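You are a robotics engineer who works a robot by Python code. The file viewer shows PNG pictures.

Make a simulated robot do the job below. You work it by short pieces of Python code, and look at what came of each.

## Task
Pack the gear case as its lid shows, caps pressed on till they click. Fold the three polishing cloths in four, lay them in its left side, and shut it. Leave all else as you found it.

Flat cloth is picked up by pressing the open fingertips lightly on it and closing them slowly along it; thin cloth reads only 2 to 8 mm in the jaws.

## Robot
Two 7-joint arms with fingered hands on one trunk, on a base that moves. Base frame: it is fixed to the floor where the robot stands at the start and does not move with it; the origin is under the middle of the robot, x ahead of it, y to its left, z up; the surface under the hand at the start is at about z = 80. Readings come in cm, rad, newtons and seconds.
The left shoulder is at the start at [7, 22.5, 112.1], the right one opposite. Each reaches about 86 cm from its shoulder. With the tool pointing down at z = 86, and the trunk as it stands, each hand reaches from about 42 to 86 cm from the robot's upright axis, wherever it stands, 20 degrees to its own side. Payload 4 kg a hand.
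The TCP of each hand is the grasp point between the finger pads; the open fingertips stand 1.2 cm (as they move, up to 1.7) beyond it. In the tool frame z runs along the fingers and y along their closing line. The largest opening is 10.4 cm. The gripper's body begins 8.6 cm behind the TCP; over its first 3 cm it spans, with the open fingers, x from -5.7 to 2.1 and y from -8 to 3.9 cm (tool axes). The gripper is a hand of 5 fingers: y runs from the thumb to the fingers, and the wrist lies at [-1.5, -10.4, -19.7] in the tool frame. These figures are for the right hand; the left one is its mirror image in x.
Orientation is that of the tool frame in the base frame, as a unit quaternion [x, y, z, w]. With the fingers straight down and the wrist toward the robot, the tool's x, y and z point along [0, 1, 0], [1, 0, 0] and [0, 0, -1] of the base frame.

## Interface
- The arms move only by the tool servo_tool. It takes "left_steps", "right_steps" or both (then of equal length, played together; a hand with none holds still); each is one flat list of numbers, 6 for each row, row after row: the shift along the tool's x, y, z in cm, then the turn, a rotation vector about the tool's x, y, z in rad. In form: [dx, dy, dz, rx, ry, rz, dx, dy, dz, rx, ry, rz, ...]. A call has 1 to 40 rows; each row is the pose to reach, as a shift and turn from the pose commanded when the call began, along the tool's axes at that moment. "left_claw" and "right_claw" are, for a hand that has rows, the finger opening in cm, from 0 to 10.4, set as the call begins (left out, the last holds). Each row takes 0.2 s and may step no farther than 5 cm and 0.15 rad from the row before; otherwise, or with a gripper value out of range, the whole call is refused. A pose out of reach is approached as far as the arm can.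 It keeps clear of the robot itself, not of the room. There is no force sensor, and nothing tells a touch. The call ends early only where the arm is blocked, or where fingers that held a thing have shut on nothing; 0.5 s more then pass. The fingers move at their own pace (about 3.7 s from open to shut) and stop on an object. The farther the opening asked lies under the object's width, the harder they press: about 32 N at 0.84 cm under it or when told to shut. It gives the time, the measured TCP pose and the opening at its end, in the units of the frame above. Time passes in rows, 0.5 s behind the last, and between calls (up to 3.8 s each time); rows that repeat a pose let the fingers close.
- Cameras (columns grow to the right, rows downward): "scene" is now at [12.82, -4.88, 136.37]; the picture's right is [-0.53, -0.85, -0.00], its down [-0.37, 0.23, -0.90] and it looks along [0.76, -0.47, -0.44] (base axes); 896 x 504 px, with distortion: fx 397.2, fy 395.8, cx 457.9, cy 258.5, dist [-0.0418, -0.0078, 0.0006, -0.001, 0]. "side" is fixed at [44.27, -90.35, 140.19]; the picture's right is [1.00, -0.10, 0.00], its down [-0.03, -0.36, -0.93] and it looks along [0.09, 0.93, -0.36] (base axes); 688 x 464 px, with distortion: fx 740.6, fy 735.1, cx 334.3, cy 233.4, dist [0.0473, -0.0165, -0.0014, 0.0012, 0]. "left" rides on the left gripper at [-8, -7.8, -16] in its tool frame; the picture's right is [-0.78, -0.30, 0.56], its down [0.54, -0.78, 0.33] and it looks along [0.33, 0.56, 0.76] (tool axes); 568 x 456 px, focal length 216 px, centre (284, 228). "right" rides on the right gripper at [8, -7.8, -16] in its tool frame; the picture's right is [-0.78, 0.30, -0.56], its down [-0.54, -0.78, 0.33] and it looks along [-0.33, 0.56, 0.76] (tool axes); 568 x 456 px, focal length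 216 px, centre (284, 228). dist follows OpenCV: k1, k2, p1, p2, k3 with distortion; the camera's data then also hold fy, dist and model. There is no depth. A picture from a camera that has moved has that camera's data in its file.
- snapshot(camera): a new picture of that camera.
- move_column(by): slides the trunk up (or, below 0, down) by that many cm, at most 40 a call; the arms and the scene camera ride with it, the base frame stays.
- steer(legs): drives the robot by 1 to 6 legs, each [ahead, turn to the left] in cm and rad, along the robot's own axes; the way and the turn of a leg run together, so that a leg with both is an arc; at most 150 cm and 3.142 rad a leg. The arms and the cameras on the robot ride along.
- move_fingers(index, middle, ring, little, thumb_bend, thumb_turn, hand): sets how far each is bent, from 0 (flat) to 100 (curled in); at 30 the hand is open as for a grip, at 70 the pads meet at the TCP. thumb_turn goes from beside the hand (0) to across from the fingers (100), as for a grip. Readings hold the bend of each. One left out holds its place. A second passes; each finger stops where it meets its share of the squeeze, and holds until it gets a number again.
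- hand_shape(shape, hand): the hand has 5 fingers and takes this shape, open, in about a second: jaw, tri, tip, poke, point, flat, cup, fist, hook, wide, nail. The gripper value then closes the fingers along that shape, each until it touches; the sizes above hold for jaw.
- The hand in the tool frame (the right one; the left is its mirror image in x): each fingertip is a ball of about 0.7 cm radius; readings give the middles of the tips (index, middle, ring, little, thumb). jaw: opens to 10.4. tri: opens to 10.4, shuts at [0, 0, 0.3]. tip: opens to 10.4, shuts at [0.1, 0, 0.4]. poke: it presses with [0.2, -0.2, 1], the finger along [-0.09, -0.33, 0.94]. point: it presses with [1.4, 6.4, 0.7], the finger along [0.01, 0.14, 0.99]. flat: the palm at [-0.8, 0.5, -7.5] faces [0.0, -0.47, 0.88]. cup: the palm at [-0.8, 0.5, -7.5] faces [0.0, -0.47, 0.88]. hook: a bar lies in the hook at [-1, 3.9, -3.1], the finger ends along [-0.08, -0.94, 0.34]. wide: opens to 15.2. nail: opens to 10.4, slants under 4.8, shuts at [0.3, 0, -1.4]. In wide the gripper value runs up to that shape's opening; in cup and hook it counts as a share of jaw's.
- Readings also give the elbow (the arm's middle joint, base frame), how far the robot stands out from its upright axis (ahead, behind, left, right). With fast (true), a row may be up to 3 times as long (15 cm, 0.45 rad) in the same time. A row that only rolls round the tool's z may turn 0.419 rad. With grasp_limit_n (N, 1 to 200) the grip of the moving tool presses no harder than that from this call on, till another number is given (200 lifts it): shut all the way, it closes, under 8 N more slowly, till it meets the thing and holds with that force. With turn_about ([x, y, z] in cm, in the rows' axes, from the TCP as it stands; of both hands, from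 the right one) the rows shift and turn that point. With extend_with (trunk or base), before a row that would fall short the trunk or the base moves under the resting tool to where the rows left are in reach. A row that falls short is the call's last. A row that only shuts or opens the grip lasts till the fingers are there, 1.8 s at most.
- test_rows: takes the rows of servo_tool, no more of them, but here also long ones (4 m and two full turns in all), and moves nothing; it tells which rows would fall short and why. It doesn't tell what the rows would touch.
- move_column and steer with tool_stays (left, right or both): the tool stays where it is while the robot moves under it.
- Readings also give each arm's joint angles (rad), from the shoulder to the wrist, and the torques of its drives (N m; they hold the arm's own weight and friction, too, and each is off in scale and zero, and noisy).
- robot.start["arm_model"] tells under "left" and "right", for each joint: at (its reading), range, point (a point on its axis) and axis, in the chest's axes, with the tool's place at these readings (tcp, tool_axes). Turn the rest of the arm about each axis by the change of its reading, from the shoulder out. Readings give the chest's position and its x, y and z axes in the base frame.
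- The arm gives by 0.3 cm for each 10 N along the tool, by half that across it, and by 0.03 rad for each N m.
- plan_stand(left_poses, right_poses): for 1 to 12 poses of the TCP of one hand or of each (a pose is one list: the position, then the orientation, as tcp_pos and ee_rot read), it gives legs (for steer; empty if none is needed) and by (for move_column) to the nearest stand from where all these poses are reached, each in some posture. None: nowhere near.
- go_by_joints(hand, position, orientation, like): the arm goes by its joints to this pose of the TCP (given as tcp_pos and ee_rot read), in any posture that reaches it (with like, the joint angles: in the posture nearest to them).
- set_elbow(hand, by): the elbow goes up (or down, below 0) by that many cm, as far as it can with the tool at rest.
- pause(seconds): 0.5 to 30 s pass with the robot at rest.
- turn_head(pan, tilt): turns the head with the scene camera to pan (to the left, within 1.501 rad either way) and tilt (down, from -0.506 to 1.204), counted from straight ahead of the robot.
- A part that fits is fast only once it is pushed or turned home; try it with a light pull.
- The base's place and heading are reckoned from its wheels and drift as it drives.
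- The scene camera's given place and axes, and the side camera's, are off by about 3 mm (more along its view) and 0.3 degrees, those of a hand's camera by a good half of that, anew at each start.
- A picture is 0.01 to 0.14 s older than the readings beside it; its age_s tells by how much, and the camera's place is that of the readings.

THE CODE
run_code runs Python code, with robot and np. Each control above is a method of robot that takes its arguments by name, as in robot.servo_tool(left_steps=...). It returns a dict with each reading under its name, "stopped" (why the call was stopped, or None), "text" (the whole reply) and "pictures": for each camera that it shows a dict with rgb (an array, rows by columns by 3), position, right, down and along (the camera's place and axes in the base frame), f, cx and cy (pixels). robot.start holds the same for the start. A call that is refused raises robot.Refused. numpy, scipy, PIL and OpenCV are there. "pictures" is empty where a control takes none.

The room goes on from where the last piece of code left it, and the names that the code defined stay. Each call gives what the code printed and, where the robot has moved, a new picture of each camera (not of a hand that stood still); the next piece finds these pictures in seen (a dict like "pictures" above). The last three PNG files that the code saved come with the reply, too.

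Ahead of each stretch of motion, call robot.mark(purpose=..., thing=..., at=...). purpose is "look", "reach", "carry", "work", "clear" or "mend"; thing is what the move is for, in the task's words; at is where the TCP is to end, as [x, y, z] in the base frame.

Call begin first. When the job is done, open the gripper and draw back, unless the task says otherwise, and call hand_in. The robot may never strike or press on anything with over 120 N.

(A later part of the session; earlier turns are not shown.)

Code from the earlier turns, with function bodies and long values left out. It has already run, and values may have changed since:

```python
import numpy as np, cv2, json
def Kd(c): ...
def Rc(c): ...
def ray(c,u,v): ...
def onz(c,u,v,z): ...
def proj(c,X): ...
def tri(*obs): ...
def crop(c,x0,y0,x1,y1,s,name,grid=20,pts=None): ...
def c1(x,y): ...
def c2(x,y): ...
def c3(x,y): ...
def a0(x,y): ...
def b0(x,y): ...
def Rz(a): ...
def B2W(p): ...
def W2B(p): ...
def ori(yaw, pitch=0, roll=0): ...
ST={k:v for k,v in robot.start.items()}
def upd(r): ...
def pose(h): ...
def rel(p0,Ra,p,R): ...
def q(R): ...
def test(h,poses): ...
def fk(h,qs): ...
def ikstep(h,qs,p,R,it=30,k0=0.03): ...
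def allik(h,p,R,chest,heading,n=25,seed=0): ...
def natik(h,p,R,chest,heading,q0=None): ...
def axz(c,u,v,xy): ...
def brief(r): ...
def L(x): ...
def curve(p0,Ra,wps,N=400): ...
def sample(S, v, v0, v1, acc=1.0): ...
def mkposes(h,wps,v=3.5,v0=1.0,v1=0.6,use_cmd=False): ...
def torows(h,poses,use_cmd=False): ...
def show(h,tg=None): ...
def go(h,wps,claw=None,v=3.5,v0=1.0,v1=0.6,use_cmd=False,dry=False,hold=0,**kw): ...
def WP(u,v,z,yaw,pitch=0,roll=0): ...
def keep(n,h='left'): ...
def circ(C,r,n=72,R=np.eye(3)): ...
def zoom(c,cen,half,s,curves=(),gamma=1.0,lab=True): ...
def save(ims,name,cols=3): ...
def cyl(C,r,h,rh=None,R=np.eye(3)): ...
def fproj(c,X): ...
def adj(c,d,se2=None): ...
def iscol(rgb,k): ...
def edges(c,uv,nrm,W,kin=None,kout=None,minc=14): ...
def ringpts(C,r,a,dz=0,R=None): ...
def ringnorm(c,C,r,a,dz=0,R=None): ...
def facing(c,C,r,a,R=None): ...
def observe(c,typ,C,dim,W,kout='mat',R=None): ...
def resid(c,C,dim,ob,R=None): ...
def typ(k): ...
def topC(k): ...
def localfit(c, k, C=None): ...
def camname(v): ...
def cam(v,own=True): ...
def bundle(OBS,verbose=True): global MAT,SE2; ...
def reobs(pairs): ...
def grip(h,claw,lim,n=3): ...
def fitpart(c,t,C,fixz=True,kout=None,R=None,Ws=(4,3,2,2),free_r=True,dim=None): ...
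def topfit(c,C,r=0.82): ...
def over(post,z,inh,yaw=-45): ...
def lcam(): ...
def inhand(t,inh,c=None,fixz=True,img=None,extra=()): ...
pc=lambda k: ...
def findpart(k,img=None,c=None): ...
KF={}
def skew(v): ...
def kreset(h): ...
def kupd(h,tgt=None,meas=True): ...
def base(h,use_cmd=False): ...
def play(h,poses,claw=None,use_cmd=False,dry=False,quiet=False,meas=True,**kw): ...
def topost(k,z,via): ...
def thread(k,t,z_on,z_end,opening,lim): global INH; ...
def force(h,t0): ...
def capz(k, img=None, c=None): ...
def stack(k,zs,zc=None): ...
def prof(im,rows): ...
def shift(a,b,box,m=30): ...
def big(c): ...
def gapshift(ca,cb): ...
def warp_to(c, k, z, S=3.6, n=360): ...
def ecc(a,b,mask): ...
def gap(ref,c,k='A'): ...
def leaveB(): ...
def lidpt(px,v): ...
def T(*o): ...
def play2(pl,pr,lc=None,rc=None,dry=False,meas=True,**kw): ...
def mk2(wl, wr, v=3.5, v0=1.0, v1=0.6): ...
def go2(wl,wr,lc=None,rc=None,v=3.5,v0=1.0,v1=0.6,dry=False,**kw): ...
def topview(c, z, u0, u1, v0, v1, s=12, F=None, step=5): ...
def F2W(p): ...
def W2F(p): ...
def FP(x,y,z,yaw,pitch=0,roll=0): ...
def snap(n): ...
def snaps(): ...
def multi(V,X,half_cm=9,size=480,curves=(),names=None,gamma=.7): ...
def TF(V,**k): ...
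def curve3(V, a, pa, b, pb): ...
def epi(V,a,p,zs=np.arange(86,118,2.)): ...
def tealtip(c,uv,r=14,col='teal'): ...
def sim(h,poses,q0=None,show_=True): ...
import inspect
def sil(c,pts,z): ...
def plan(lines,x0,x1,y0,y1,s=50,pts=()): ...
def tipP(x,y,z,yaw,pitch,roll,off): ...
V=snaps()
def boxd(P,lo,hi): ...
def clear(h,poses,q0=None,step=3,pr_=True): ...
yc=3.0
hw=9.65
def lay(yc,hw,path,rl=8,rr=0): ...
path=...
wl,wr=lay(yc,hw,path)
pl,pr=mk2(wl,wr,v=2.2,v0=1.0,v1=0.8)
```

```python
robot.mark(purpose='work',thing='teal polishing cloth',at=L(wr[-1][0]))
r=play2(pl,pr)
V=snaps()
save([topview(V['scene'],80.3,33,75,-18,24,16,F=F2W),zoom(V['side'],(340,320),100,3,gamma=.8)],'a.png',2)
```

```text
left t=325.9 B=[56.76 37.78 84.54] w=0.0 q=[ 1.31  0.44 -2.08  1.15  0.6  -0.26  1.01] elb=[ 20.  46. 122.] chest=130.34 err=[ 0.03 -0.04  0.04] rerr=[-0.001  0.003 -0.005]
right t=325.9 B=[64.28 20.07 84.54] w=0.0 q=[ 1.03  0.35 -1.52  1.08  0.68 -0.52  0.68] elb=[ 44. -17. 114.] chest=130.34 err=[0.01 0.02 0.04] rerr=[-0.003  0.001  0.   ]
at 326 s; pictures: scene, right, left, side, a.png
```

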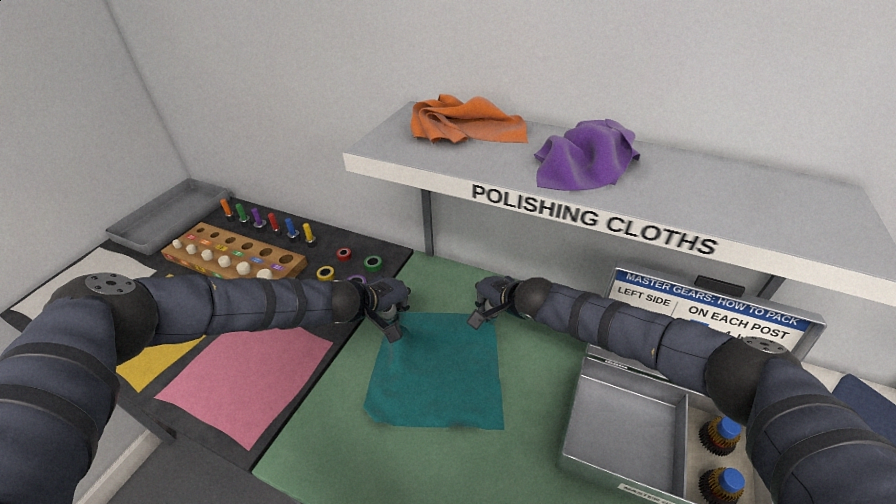

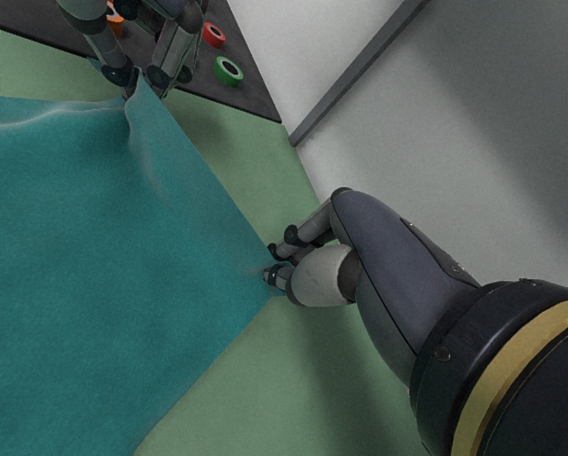

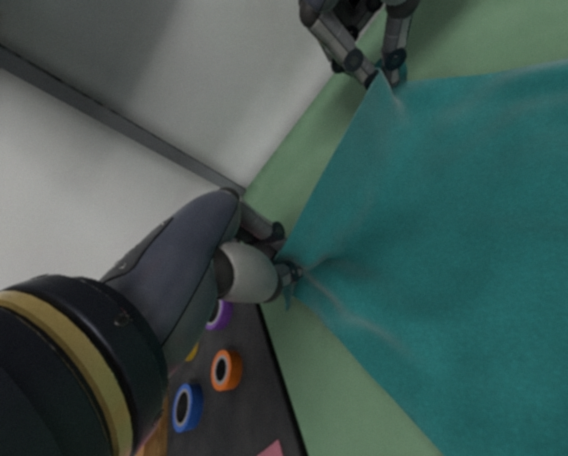

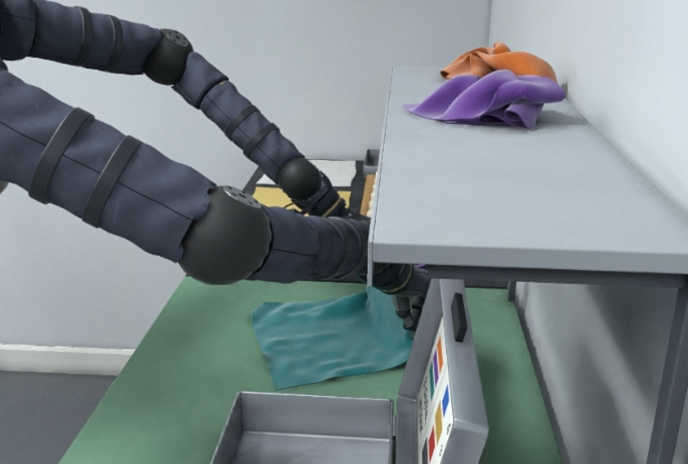

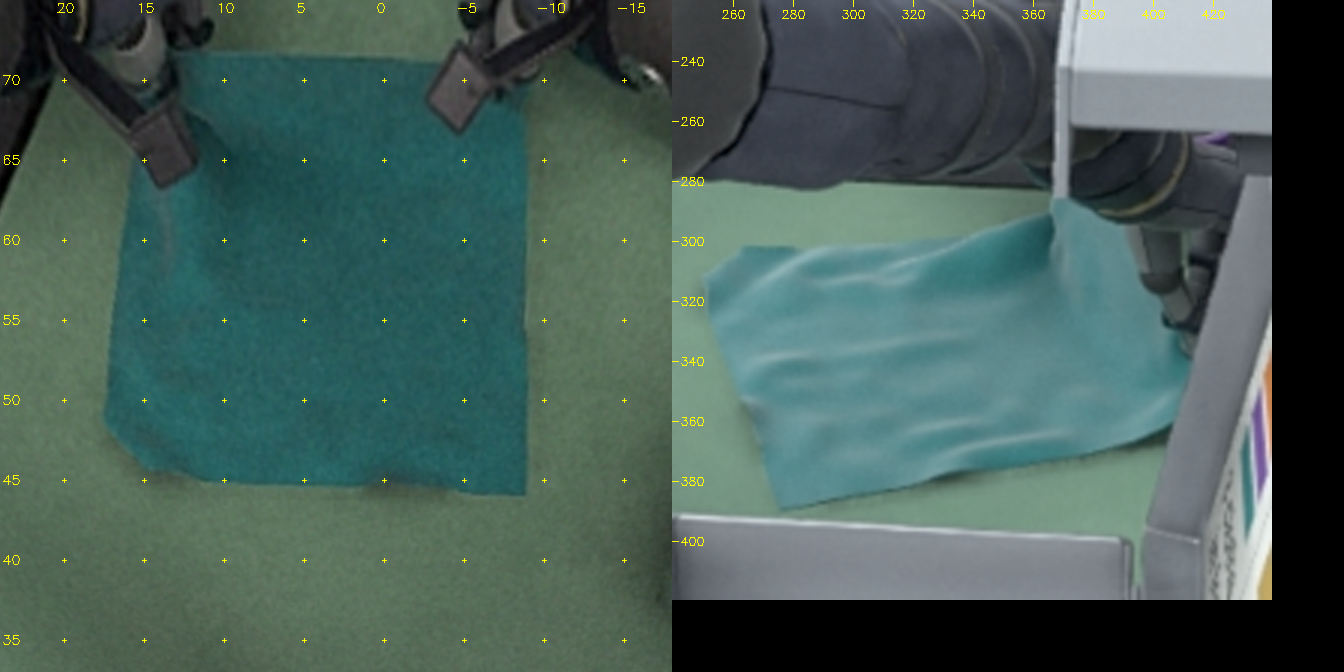

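```python
V=snaps()
for uv in ((503.5,429.5),(404,426),(364,409),(378,421)): print(uv,W2F(onz(V['scene'],*uv,80.3)).round(2))
save([zoom(V['scene'],(380,410),30,12,gamma=.8),zoom(V['side'],(265,315),30,12,gamma=.8)],'a.png',2)
def foldpath(xl,xr,yl,yr,x0,pt=15):
    # g-fold from the far pose back to the near edge
    P=[(0.2,87.6,34,25,8),(0.44,90.4,32,22,10),(0.63,89.4,30,20,12),(0.8,86.4,28,18,14),(0.93,83.7,27,17,pt),(1,82.4,26,16,pt)]
    pL=W2F(base('left')[0]);pR=W2F(base('right')[0])
    wl=[FP(pL[0]+(xl-pL[0])*t,pL[1]+(yl-pL[1])*t,z,-a,p_,8*(1-t)) for t,z,a,b,p_ in P]
    wr=[FP(pR[0]+(xr-pR[0])*t,pR[1]+(yr-pR[1])*t,z,b,p_,0) for t,z,a,b,p_ in P]
    return wl,wr
wl,wr=foldpath(47.9,46.3,13.0,-6.5,67);pl,pr=mk2(wl,wr,v=2.0,v0=1.0,v1=0.6)
play2(pl,pr,dry=True);qr=clear('right',pr);ql=clear('left',pl)
```

```text
(503.5, 429.5) [44.02 -8.79 80.3 ]
(404, 426) [44.83  9.36 80.3 ]
(364, 409) [48.14 17.22 80.3 ]
(378, 421) [45.79 14.26 80.3 ]
14 rows ['every row is in reach']
0 [65.9 -6.6 85.4] [ 1.02  0.39 -1.5   1.17  0.63 -0.56  0.73] e 0.0 elbB [ 44. -18. 114.] shelf 8.0 lid 8.2
3 [61.  -6.6 89. ] [ 0.97  0.52 -1.43  1.5   0.47 -0.75  0.88] e 0.0 elbB [ 43. -22. 114.] shelf 8.9 lid 11.2
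6 [55.6 -6.6 90. ] [ 0.86  0.6  -1.39  1.76  0.25 -0.91  1.06] e 0.0 elbB [ 42. -26. 112.] shelf 11.8 lid 13.6
9 [50.8 -6.5 86.7] [ 0.69  0.63 -1.38  1.85 -0.02 -0.96  1.2 ] e 0.0 elbB [ 38. -28. 109.] shelf 15.9 lid 14.3
12 [47.  -6.5 83. ] [ 0.54  0.62 -1.37  1.85 -0.23 -0.96  1.3 ] e 0.0 elbB [ 35. -29. 107.] shelf 19.8 lid 15.2
13 [46.3 -6.5 82.4] [ 0.51  0.61 -1.37  1.85 -0.25 -0.97  1.32] e 0.0 elbB [ 35. -29. 106.] shelf 20.4 lid 15.5
right min clearance [8.  8.2]
0 [66.  12.6 85.4] [ 1.31  0.49 -2.03  1.24  0.57 -0.32  1.01] e 0.0 elbB [ 19.  47. 122.] shelf 16.9 lid 33.6
3 [61.5 12.7 89. ] [ 1.29  0.66 -1.91  1.53  0.49 -0.48  1.03] e 0.0 elbB [ 15.  51. 122.] shelf 17.8 lid 35.1
6 [56.5 12.8 90. ] [ 1.17  0.79 -1.77  1.76  0.31 -0.61  1.13] e 0.0 elbB [ 10.  53. 120.] shelf 19.0 lid 35.6
9 [52.  12.9 86.7] [ 0.94  0.85 -1.65  1.84  0.03 -0.65  1.28] e 0.0 elbB [  6.  52. 116.] shelf 24.2 lid 36.0
12 [48.5 13.  83. ] [ 0.74  0.85 -1.57  1.84 -0.18 -0.64  1.39] e 0.0 elbB [  3.  51. 113.] shelf 29.3 lid 36.4
13 [47.9 13.  82.4] [ 0.71  0.85 -1.56  1.84 -0.21 -0.65  1.4 ] e 0.0 elbB [  3.  51. 113.] shelf 30.1 lid 36.5
left min clearance [16.9 33.6]
at 326 s; pictures: scene, side, a.png
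```

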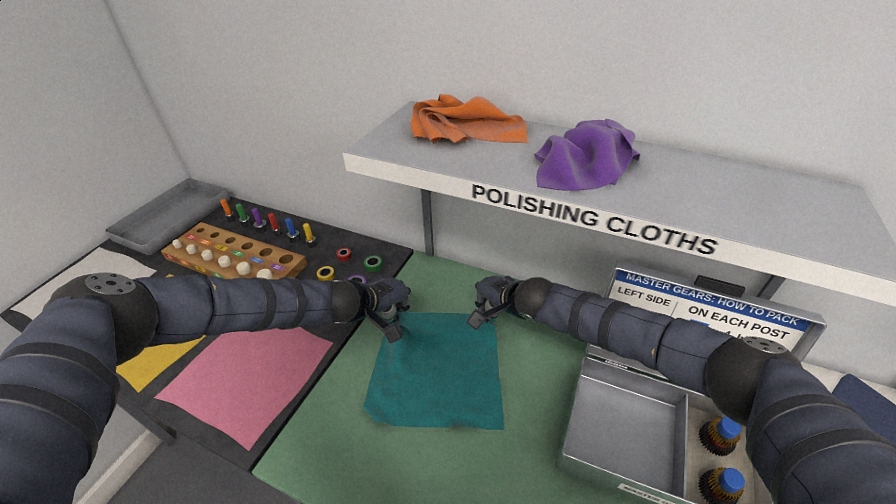

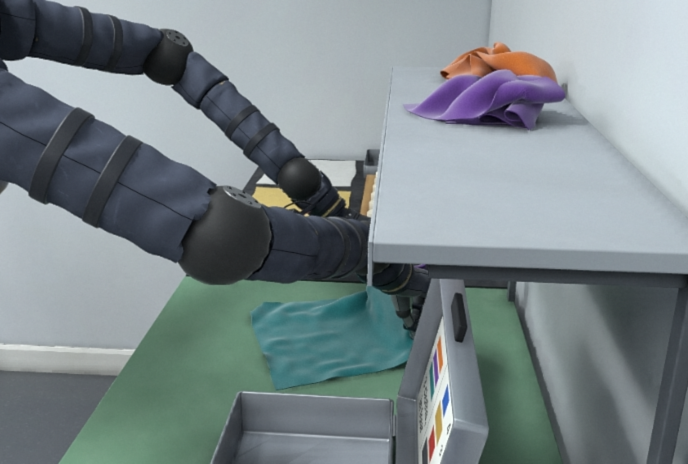

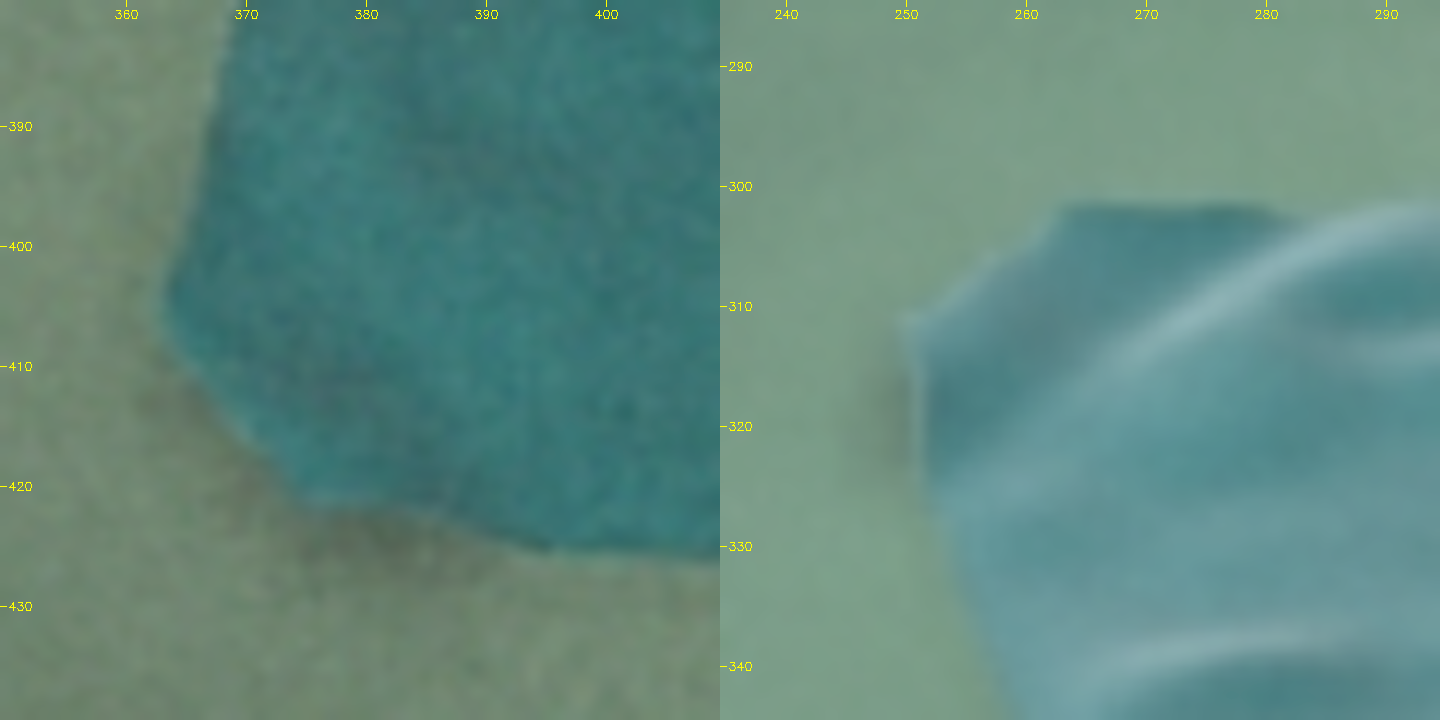

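```python
robot.mark(purpose='work',thing='teal polishing cloth',at=L(wr[-1][0]))
r=play2(pl,pr)
V=snaps()
save([topview(V['scene'],80.8,36,66,-16,24,20,F=F2W),zoom(V['side'],(310,330),80,5,gamma=.8),topview(V['left'],80.8,36,66,-16,24,20,F=F2W),topview(V['right'],80.8,36,66,-16,24,20,F=F2W)],'a.png',2)
```

```text
left t=329.2 B=[39.05 30.69 82.43] w=0.0 q=[ 0.83  0.85 -1.72  1.84 -0.26 -0.67  1.54] elb=[  5.  52. 114.] chest=130.36 err=[0.04 0.01 0.03] rerr=[ 0.    -0.004  0.003]
right t=329.2 B=[45.13 12.13 82.37] w=0.0 q=[ 0.56  0.62 -1.43  1.85 -0.25 -0.97  1.36] elb=[ 36. -29. 107.] chest=130.36 err=[-0.03  0.02 -0.03] rerr=[-0.    -0.     0.004]
at 329 s; pictures: scene, right, left, side, a.png
```

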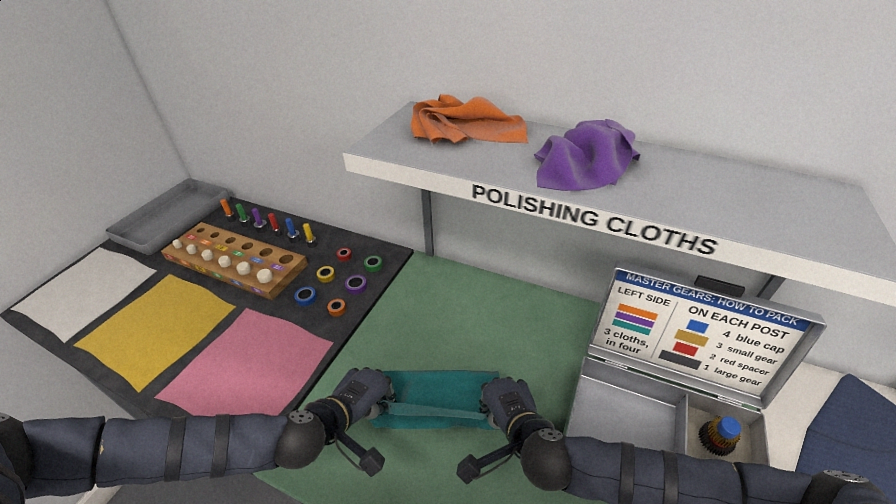

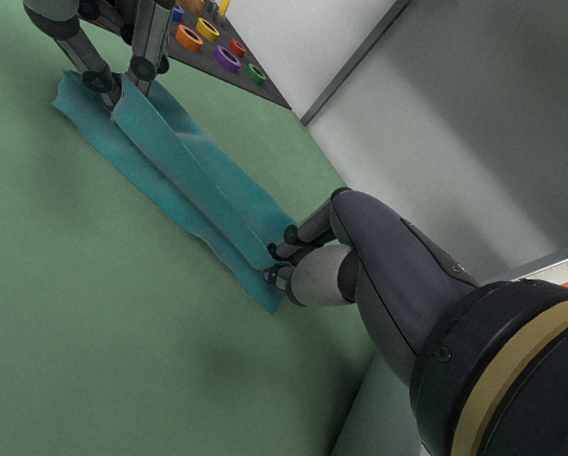

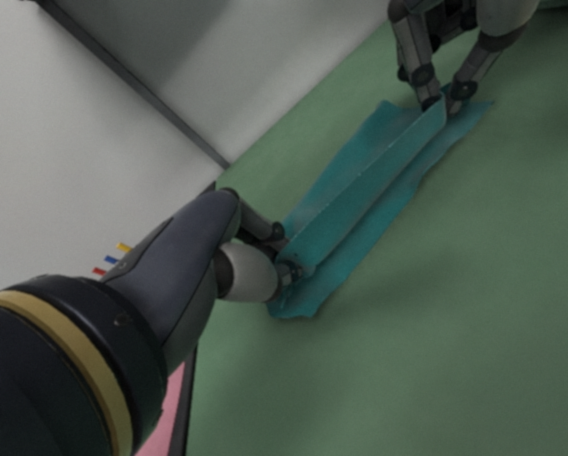

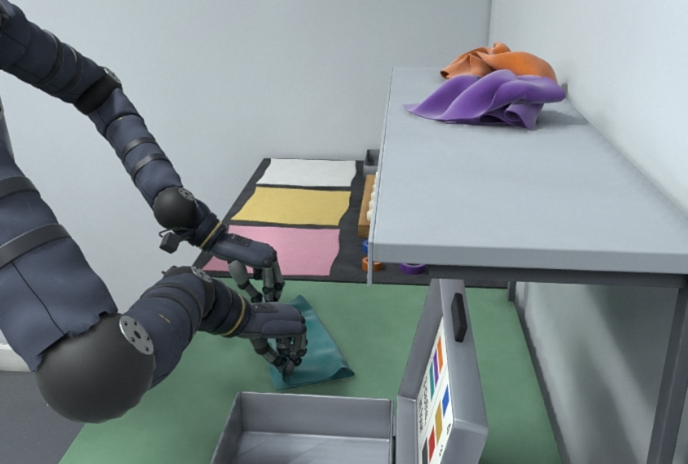

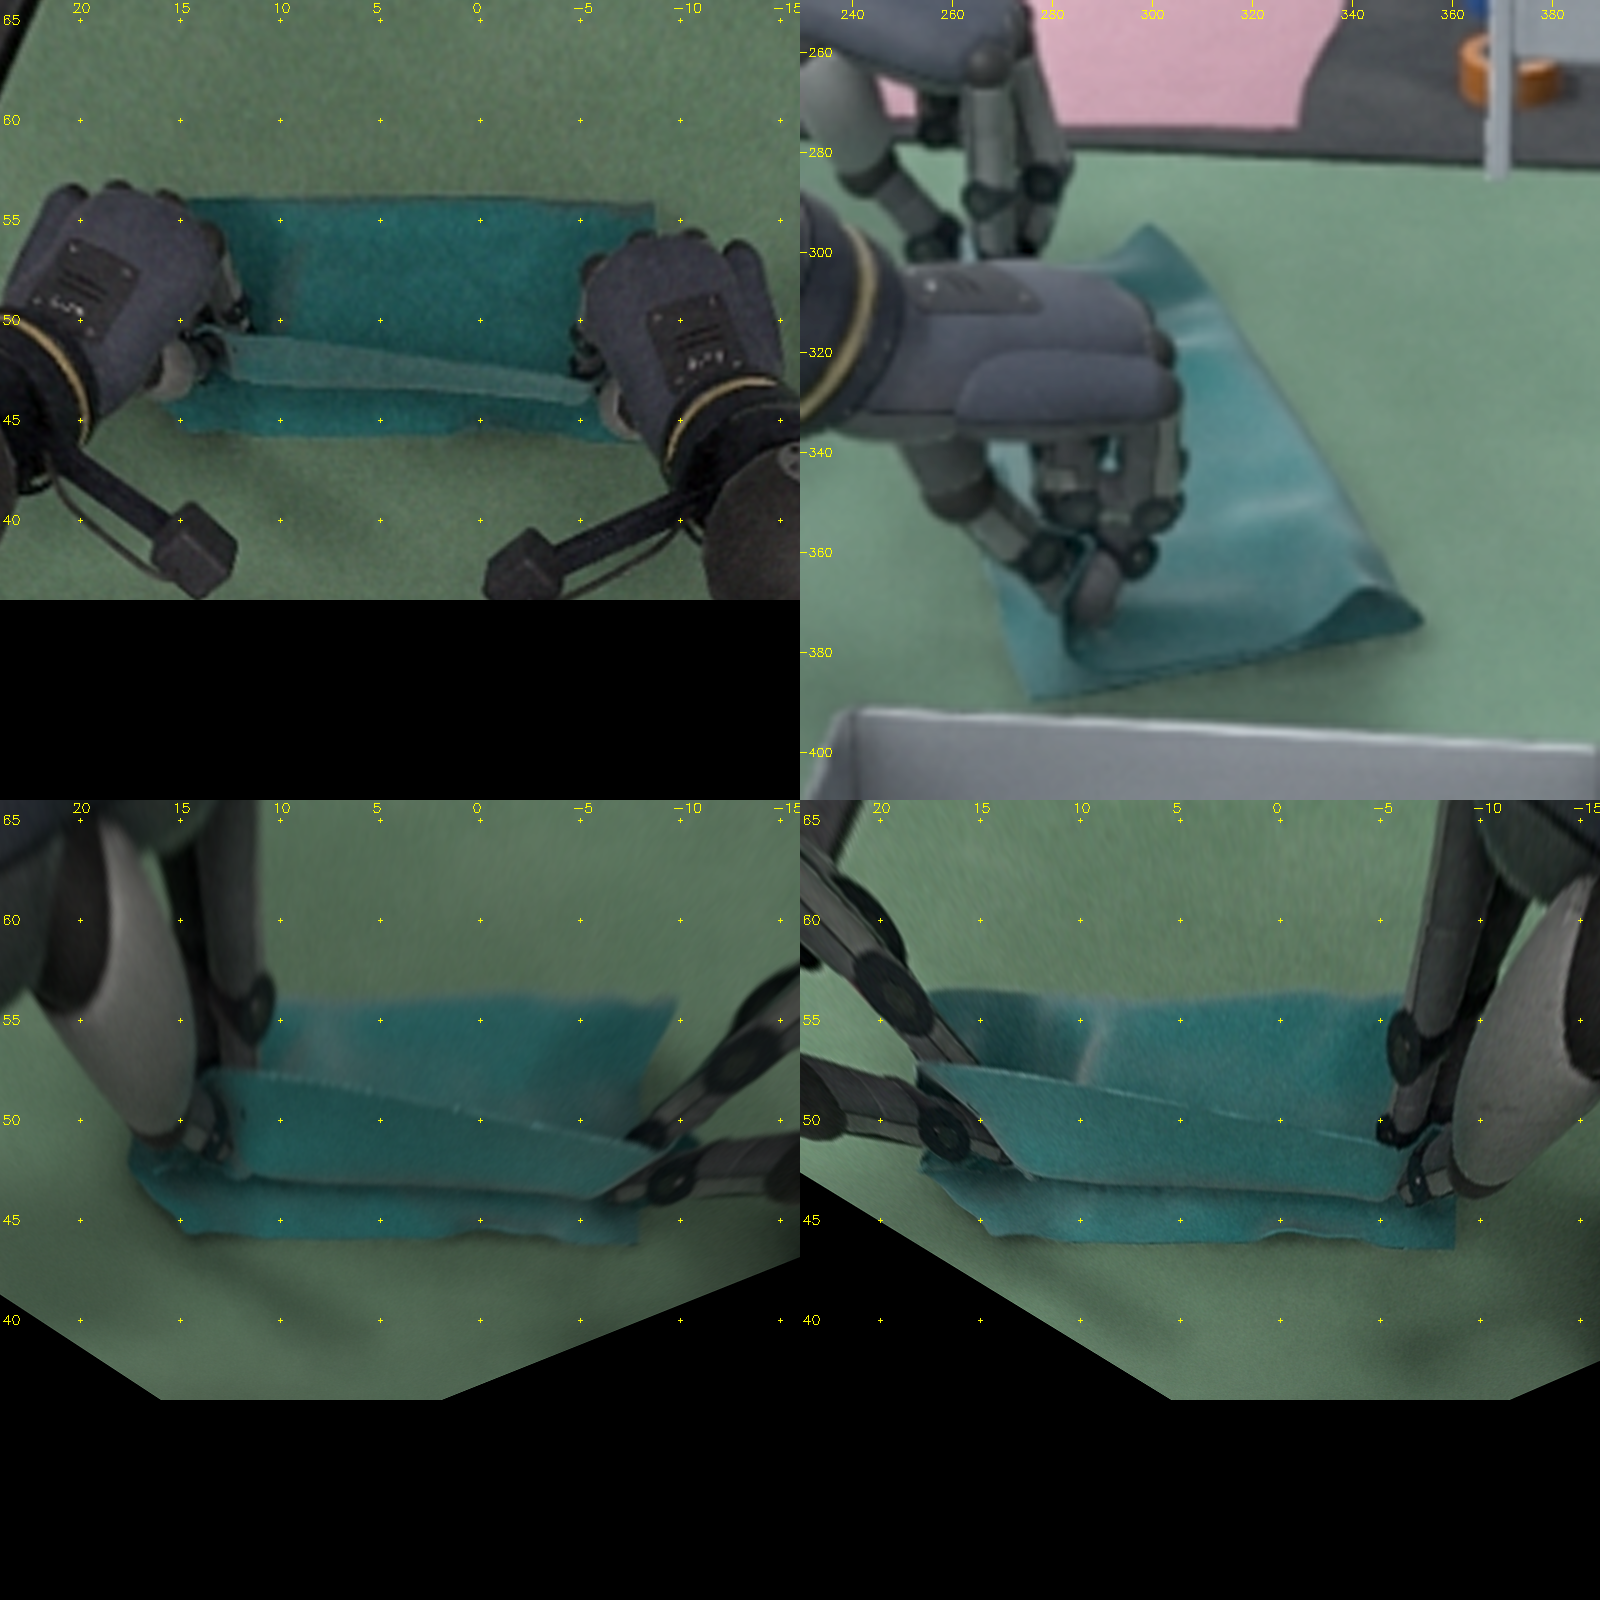

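```python
def relrows(h,fw):
    p,R=base(h);X=F2W([1,0,0]);Z=np.array([0,0,1.])
    return [(p+X*a+Z*b,R) for a,b in((fw*.6,0),(fw,0.05),(fw-.2,.15),(fw-.5,.3),(fw-.8,.45),(fw-1.2,.6),(fw-1.6,.8),(fw-2.0,1.2),(fw-2.4,2.0))]
def chain(start,wps,v=3.5,v0=1.2,v1=0.6):
    s,f=curve(start[0],start[1],wps);return [f(t) for t in sample(s[-1],v,min(v0,v),min(v1,v))]
pl=relrows('left',0.8);pr=relrows('right',0.5)
pl+=chain(pl[-1],[FP(45,15,89,-26,12),FP(42,24,97,-26,5)],v=3.0)
pr+=chain(pr[-1],[FP(44.5,-6,89,30,12),FP(49.5,2,91,88,4)],v=4.0)
robot.mark(purpose='clear',thing='teal polishing cloth',at=L(pr[-1][0]))
play2(pl,pr,dry=True);qr=clear('right',pr,step=5)
r=play2(pl,pr,lc=7,rc=7)
V=snaps()
save([topview(V['scene'],80.8,36,66,-16,24,20,F=F2W),zoom(V['side'],(310,330),80,5,gamma=.8),topview(V['left'],80.8,36,66,-16,24,20,F=F2W),topview(V['right'],80.8,36,66,-16,24,20,F=F2W)],'a.png',2)
```

```text
22 rows ['every row is in reach']
0 [46.6 -6.5 82.4] [ 0.56  0.62 -1.42  1.84 -0.25 -0.97  1.36] e 0.0 elbB [ 36. -28. 107.] shelf 19.3 lid 15.3
5 [45.6 -6.5 83. ] [ 0.53  0.63 -1.4   1.88 -0.26 -1.    1.33] e 0.0 elbB [ 35. -29. 107.] shelf 20.0 lid 15.9
10 [44.4 -6.3 87.7] [ 0.61  0.71 -1.4   2.04 -0.06 -0.98  1.16] e 0.0 elbB [ 37. -31. 109.] shelf 17.2 lid 17.4
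15 [46.2 -3.  90.6] [ 1.12  0.7  -1.72  1.87  0.79 -0.53  0.39] e 0.0 elbB [ 45. -27. 119.] shelf 7.9 lid 17.4
20 [49.3  1.6 91. ] [ 1.29  0.45 -1.81  1.51  1.79 -0.57 -0.69] e 0.0 elbB [ 47. -19. 122.] shelf 5.6 lid 13.4
21 [49.5  2.  91. ] [ 1.27  0.43 -1.78  1.48  1.81 -0.61 -0.74] e 0.0 elbB [ 47. -18. 121.] shelf 5.6 lid 13.2
right min clearance [ 5.4 13.2]
left t=334.0 B=[29.29 38.55 96.98] w=7.04 q=[ 1.3   1.38 -1.86  2.3   0.5  -0.65  0.97] elb=[ -7.  56. 128.] chest=130.42 err=[ 0.01  0.05 -0.02] rerr=[-0.003 -0.001 -0.003]
right t=334.0 B=[44.75 21.2  90.99] w=7.0 q=[ 1.36  0.41 -1.92  1.48  1.94 -0.52 -0.79] elb=[ 47. -17. 123.] chest=130.42 err=[-0.03  0.02 -0.01] rerr=[ 0.004 -0.003  0.001]
at 334 s; pictures: scene, right, left, side, a.png
```

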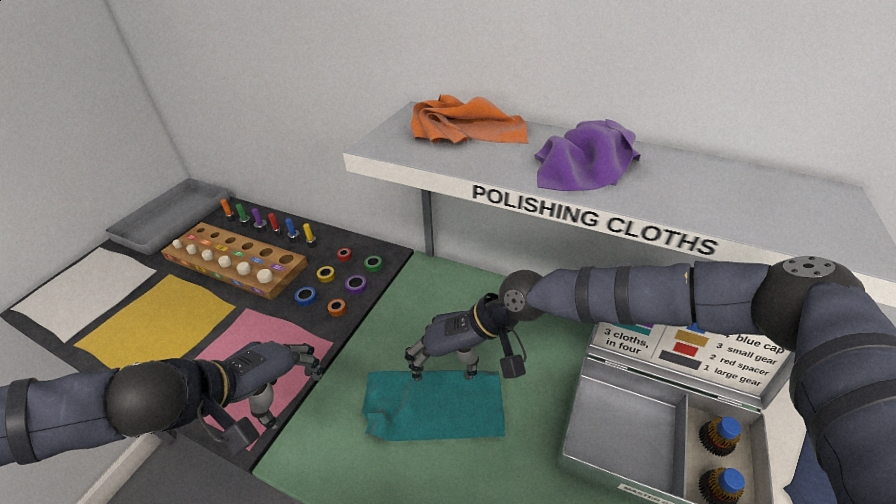

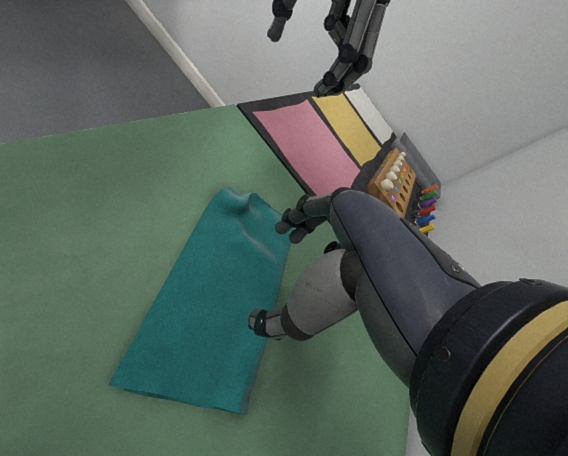

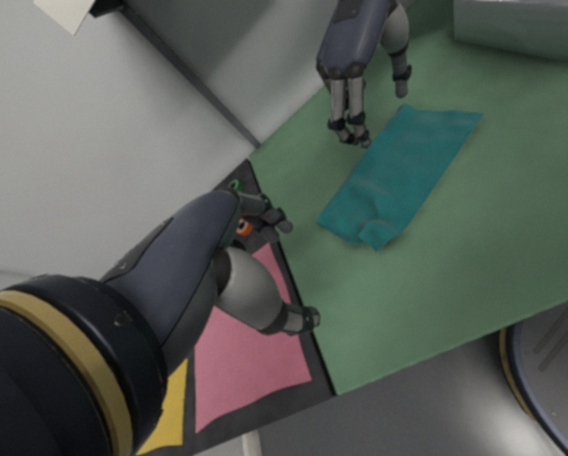

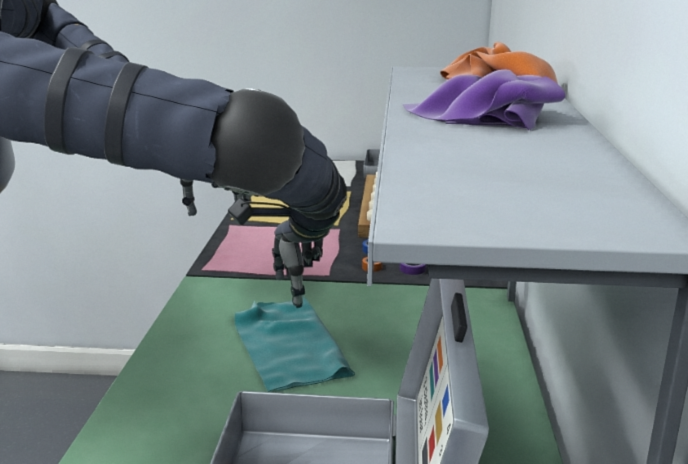

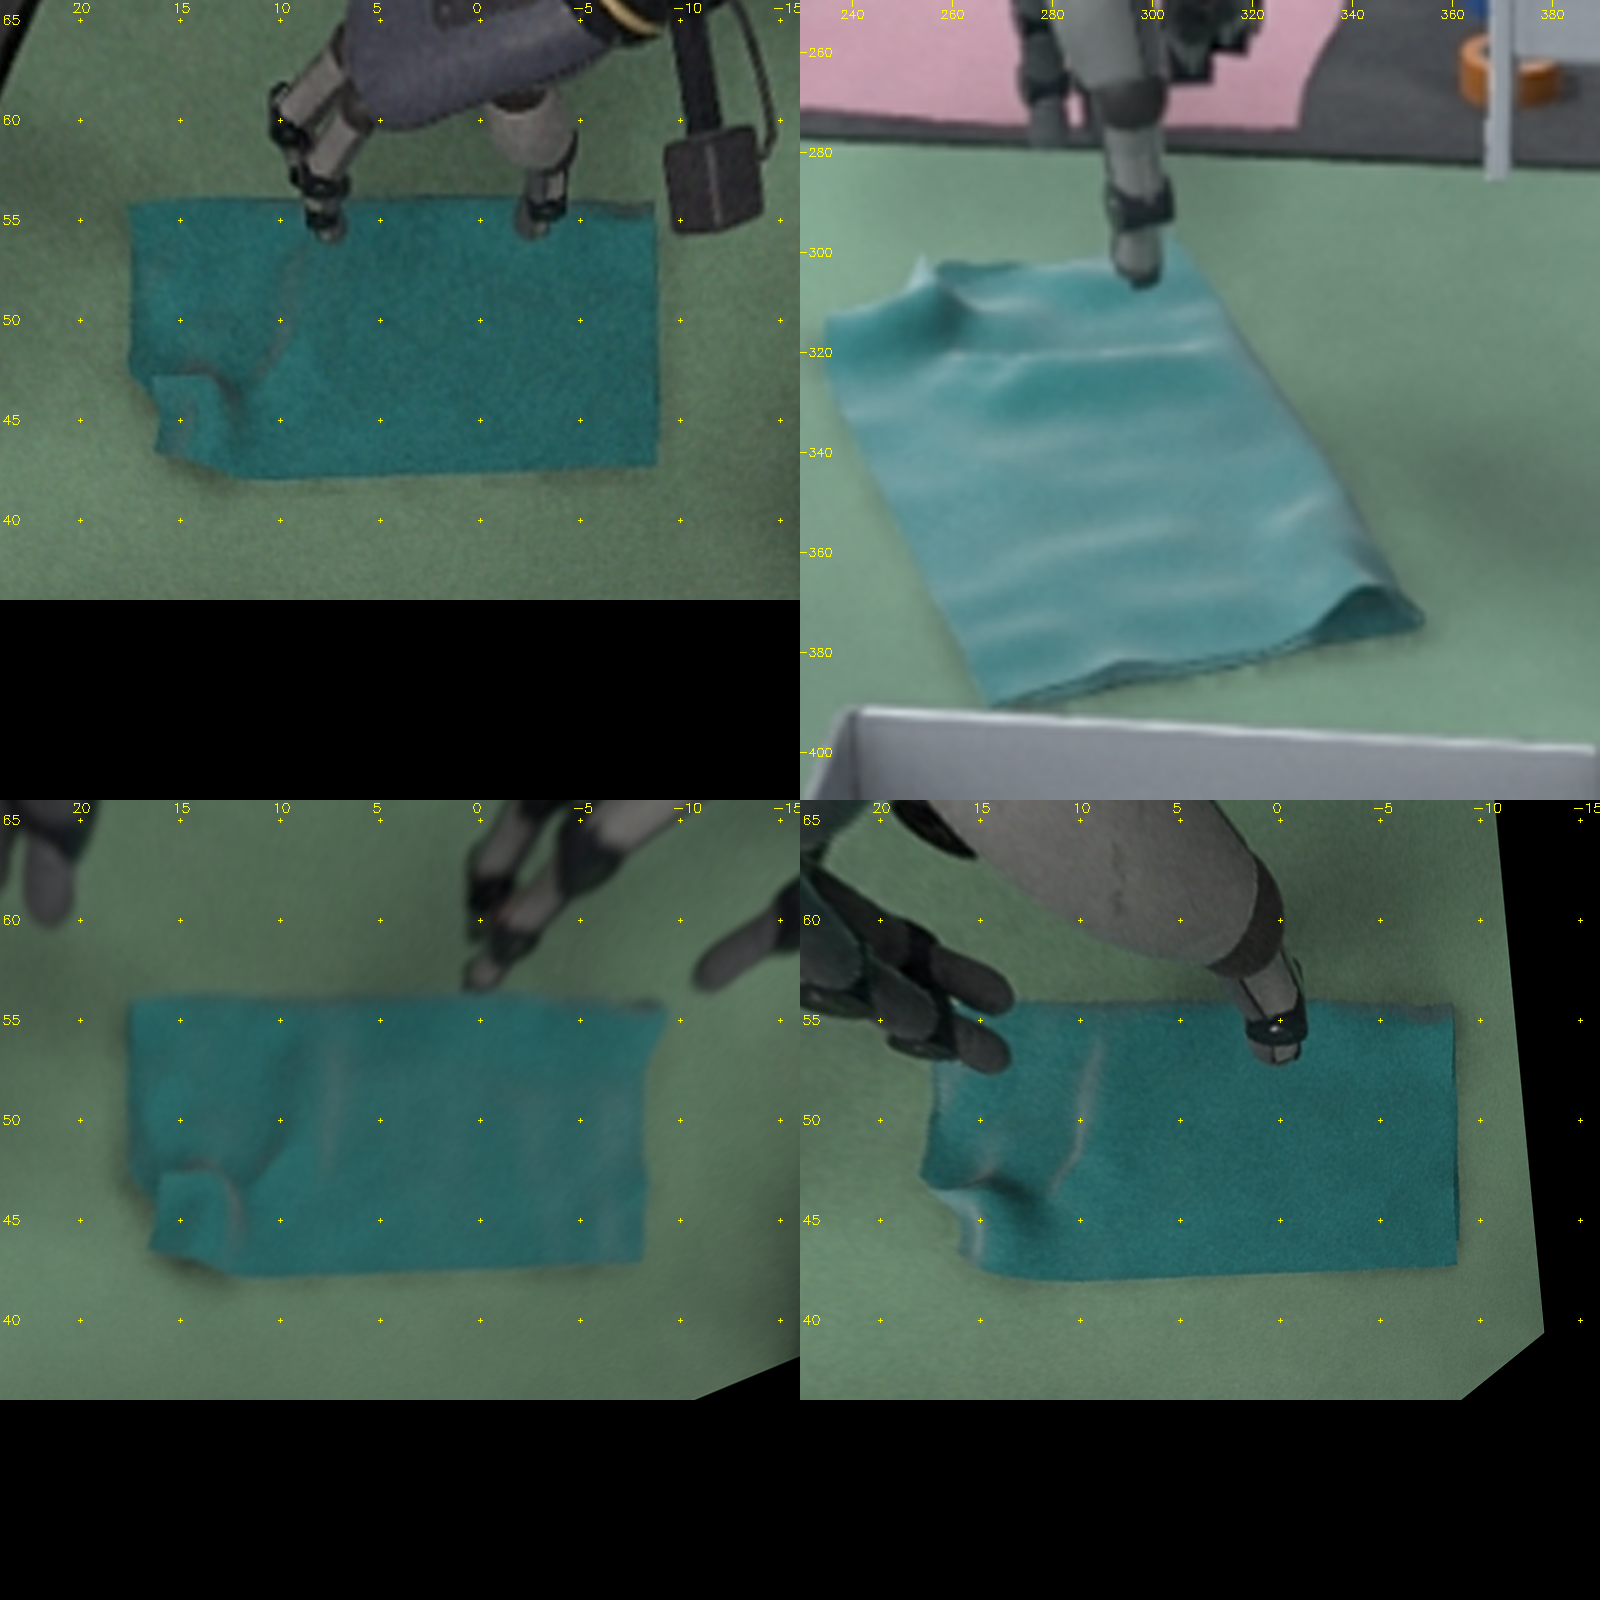

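```python
tg=FP(49.5,4.35,81.15,90,2.5)
robot.mark(purpose='reach',thing='teal polishing cloth',at=L(tg[0]))
r=go('right',[FP(49.5,4.2,85,90,2.5),FP(49.5,4.35,82.3,90,2.5)],v=2.5,v0=1,v1=0.6)
T0=np.array(ST['right_joint torques']);t0=np.array(ST['right_fingertips'])
r=go('right',[tg],v=0.5,v0=0.5,v1=0.3)
force('right',T0);print(t0[[0,1,4]],np.array(ST['right_fingertips'])[[0,1,4]])
p,R=pose('right');print((p+np.array(ST['right_fingertips'])@R.T)[[0,1,4],2].round(2))
```

```text
right t=335.6 B=[43.87 23.38 82.28] w=7.0 q=[ 1.17  0.26 -1.88  1.21  1.97 -0.53 -0.99] elb=[ 45. -13. 117.] chest=130.31 err=[ 0.    0.04 -0.02] rerr=[ 0.     0.002 -0.003]
right t=336.5 B=[43.87 23.41 81.42] w=7.0 q=[ 1.14  0.25 -1.86  1.17  1.97 -0.54 -1.01] elb=[ 45. -13. 116.] chest=130.32 err=[0.01 0.07 0.27] rerr=[ 0.001 -0.    -0.003]
force on hand [-1.4 -3.3  6.9] dtau [-1.43 -0.43 -1.38 -1.59 -0.19 -0.24 -0.06]
[[ 0.88  4.26  0.38]
 [-0.9   4.14  0.4 ]
 [ 0.02 -4.33  0.25]] [[ 0.88  4.26  0.38]
 [-0.9   4.14  0.4 ]
 [ 0.02 -4.33  0.25]]
[81.23 81.2  80.98]
at 337 s; pictures: scene, right, side
```

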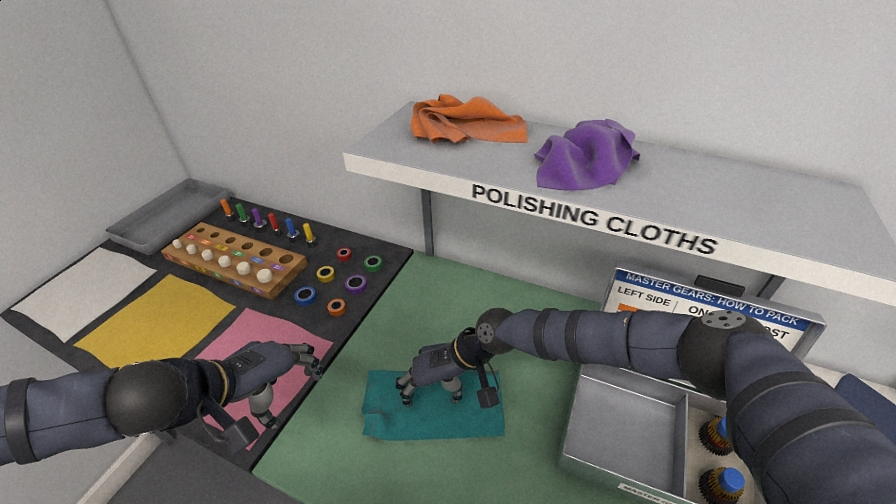

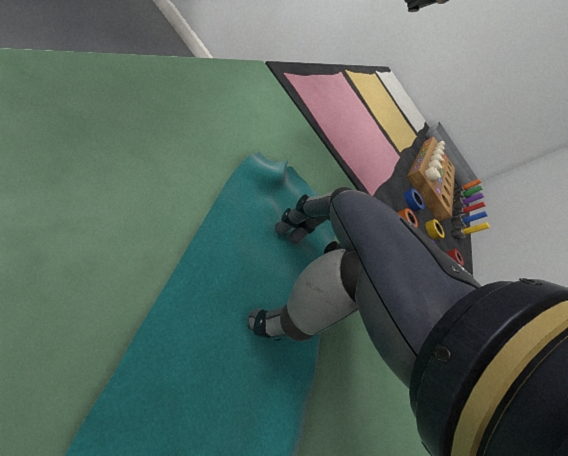

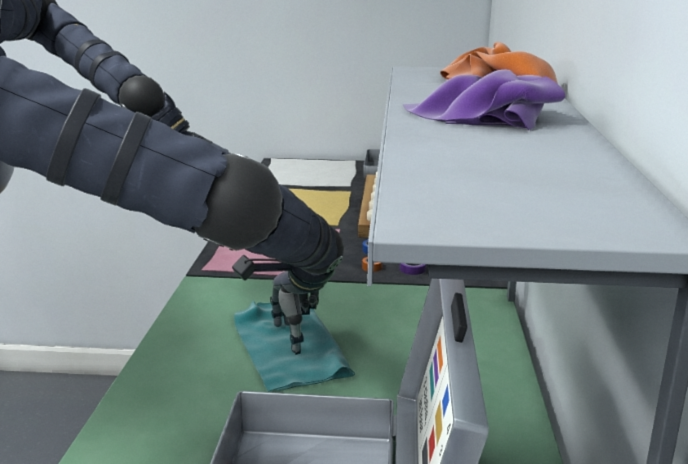

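```python
robot.mark(purpose='work',thing='teal polishing cloth',at=L(F2W([49.5,4.35,88])))
kreset('right');p,R=base('right');print(W2F(p))
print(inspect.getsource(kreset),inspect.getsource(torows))
```

```text
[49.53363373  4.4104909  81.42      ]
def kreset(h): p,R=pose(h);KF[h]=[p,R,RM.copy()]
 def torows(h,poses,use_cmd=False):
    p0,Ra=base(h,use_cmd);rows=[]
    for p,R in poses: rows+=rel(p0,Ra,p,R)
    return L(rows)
at 337 s; pictures: none, as the robot has not moved
```

```python
KF['right'][0]=tg[0].copy();KF['right'][1]=tg[1].copy()
ps=[FP(49.5,4.35,81.15,90,2.5+2.5*min(1,(i+1)/12)) for i in range(15)]
r=play('right',ps,claw=0,meas=False,grasp_limit_n=20)
print(r['right_fingertips'])
V=snaps()
save(multi(V,F2W([49.5,4.35,82]),half_cm=12,size=700),'a.png',2)
```

```text
right t=340.0 B=[43.88 23.46 81.51] w=0.0 q=[ 1.11  0.27 -1.82  1.18  1.99 -0.54 -1.08] elb=[ 44. -14. 116.] chest=130.31 err=[0.02 0.11 0.36] rerr=[-0.001 -0.006  0.005]
[[0.87, 0.11, 0.33], [-0.76, 0.16, 0.46], [-2.51, -0.71, -5.93], [-3.56, -0.82, -6.49], [0.07, -1.52, 0.45]]
at 340 s; pictures: scene, right, side, a.png
```

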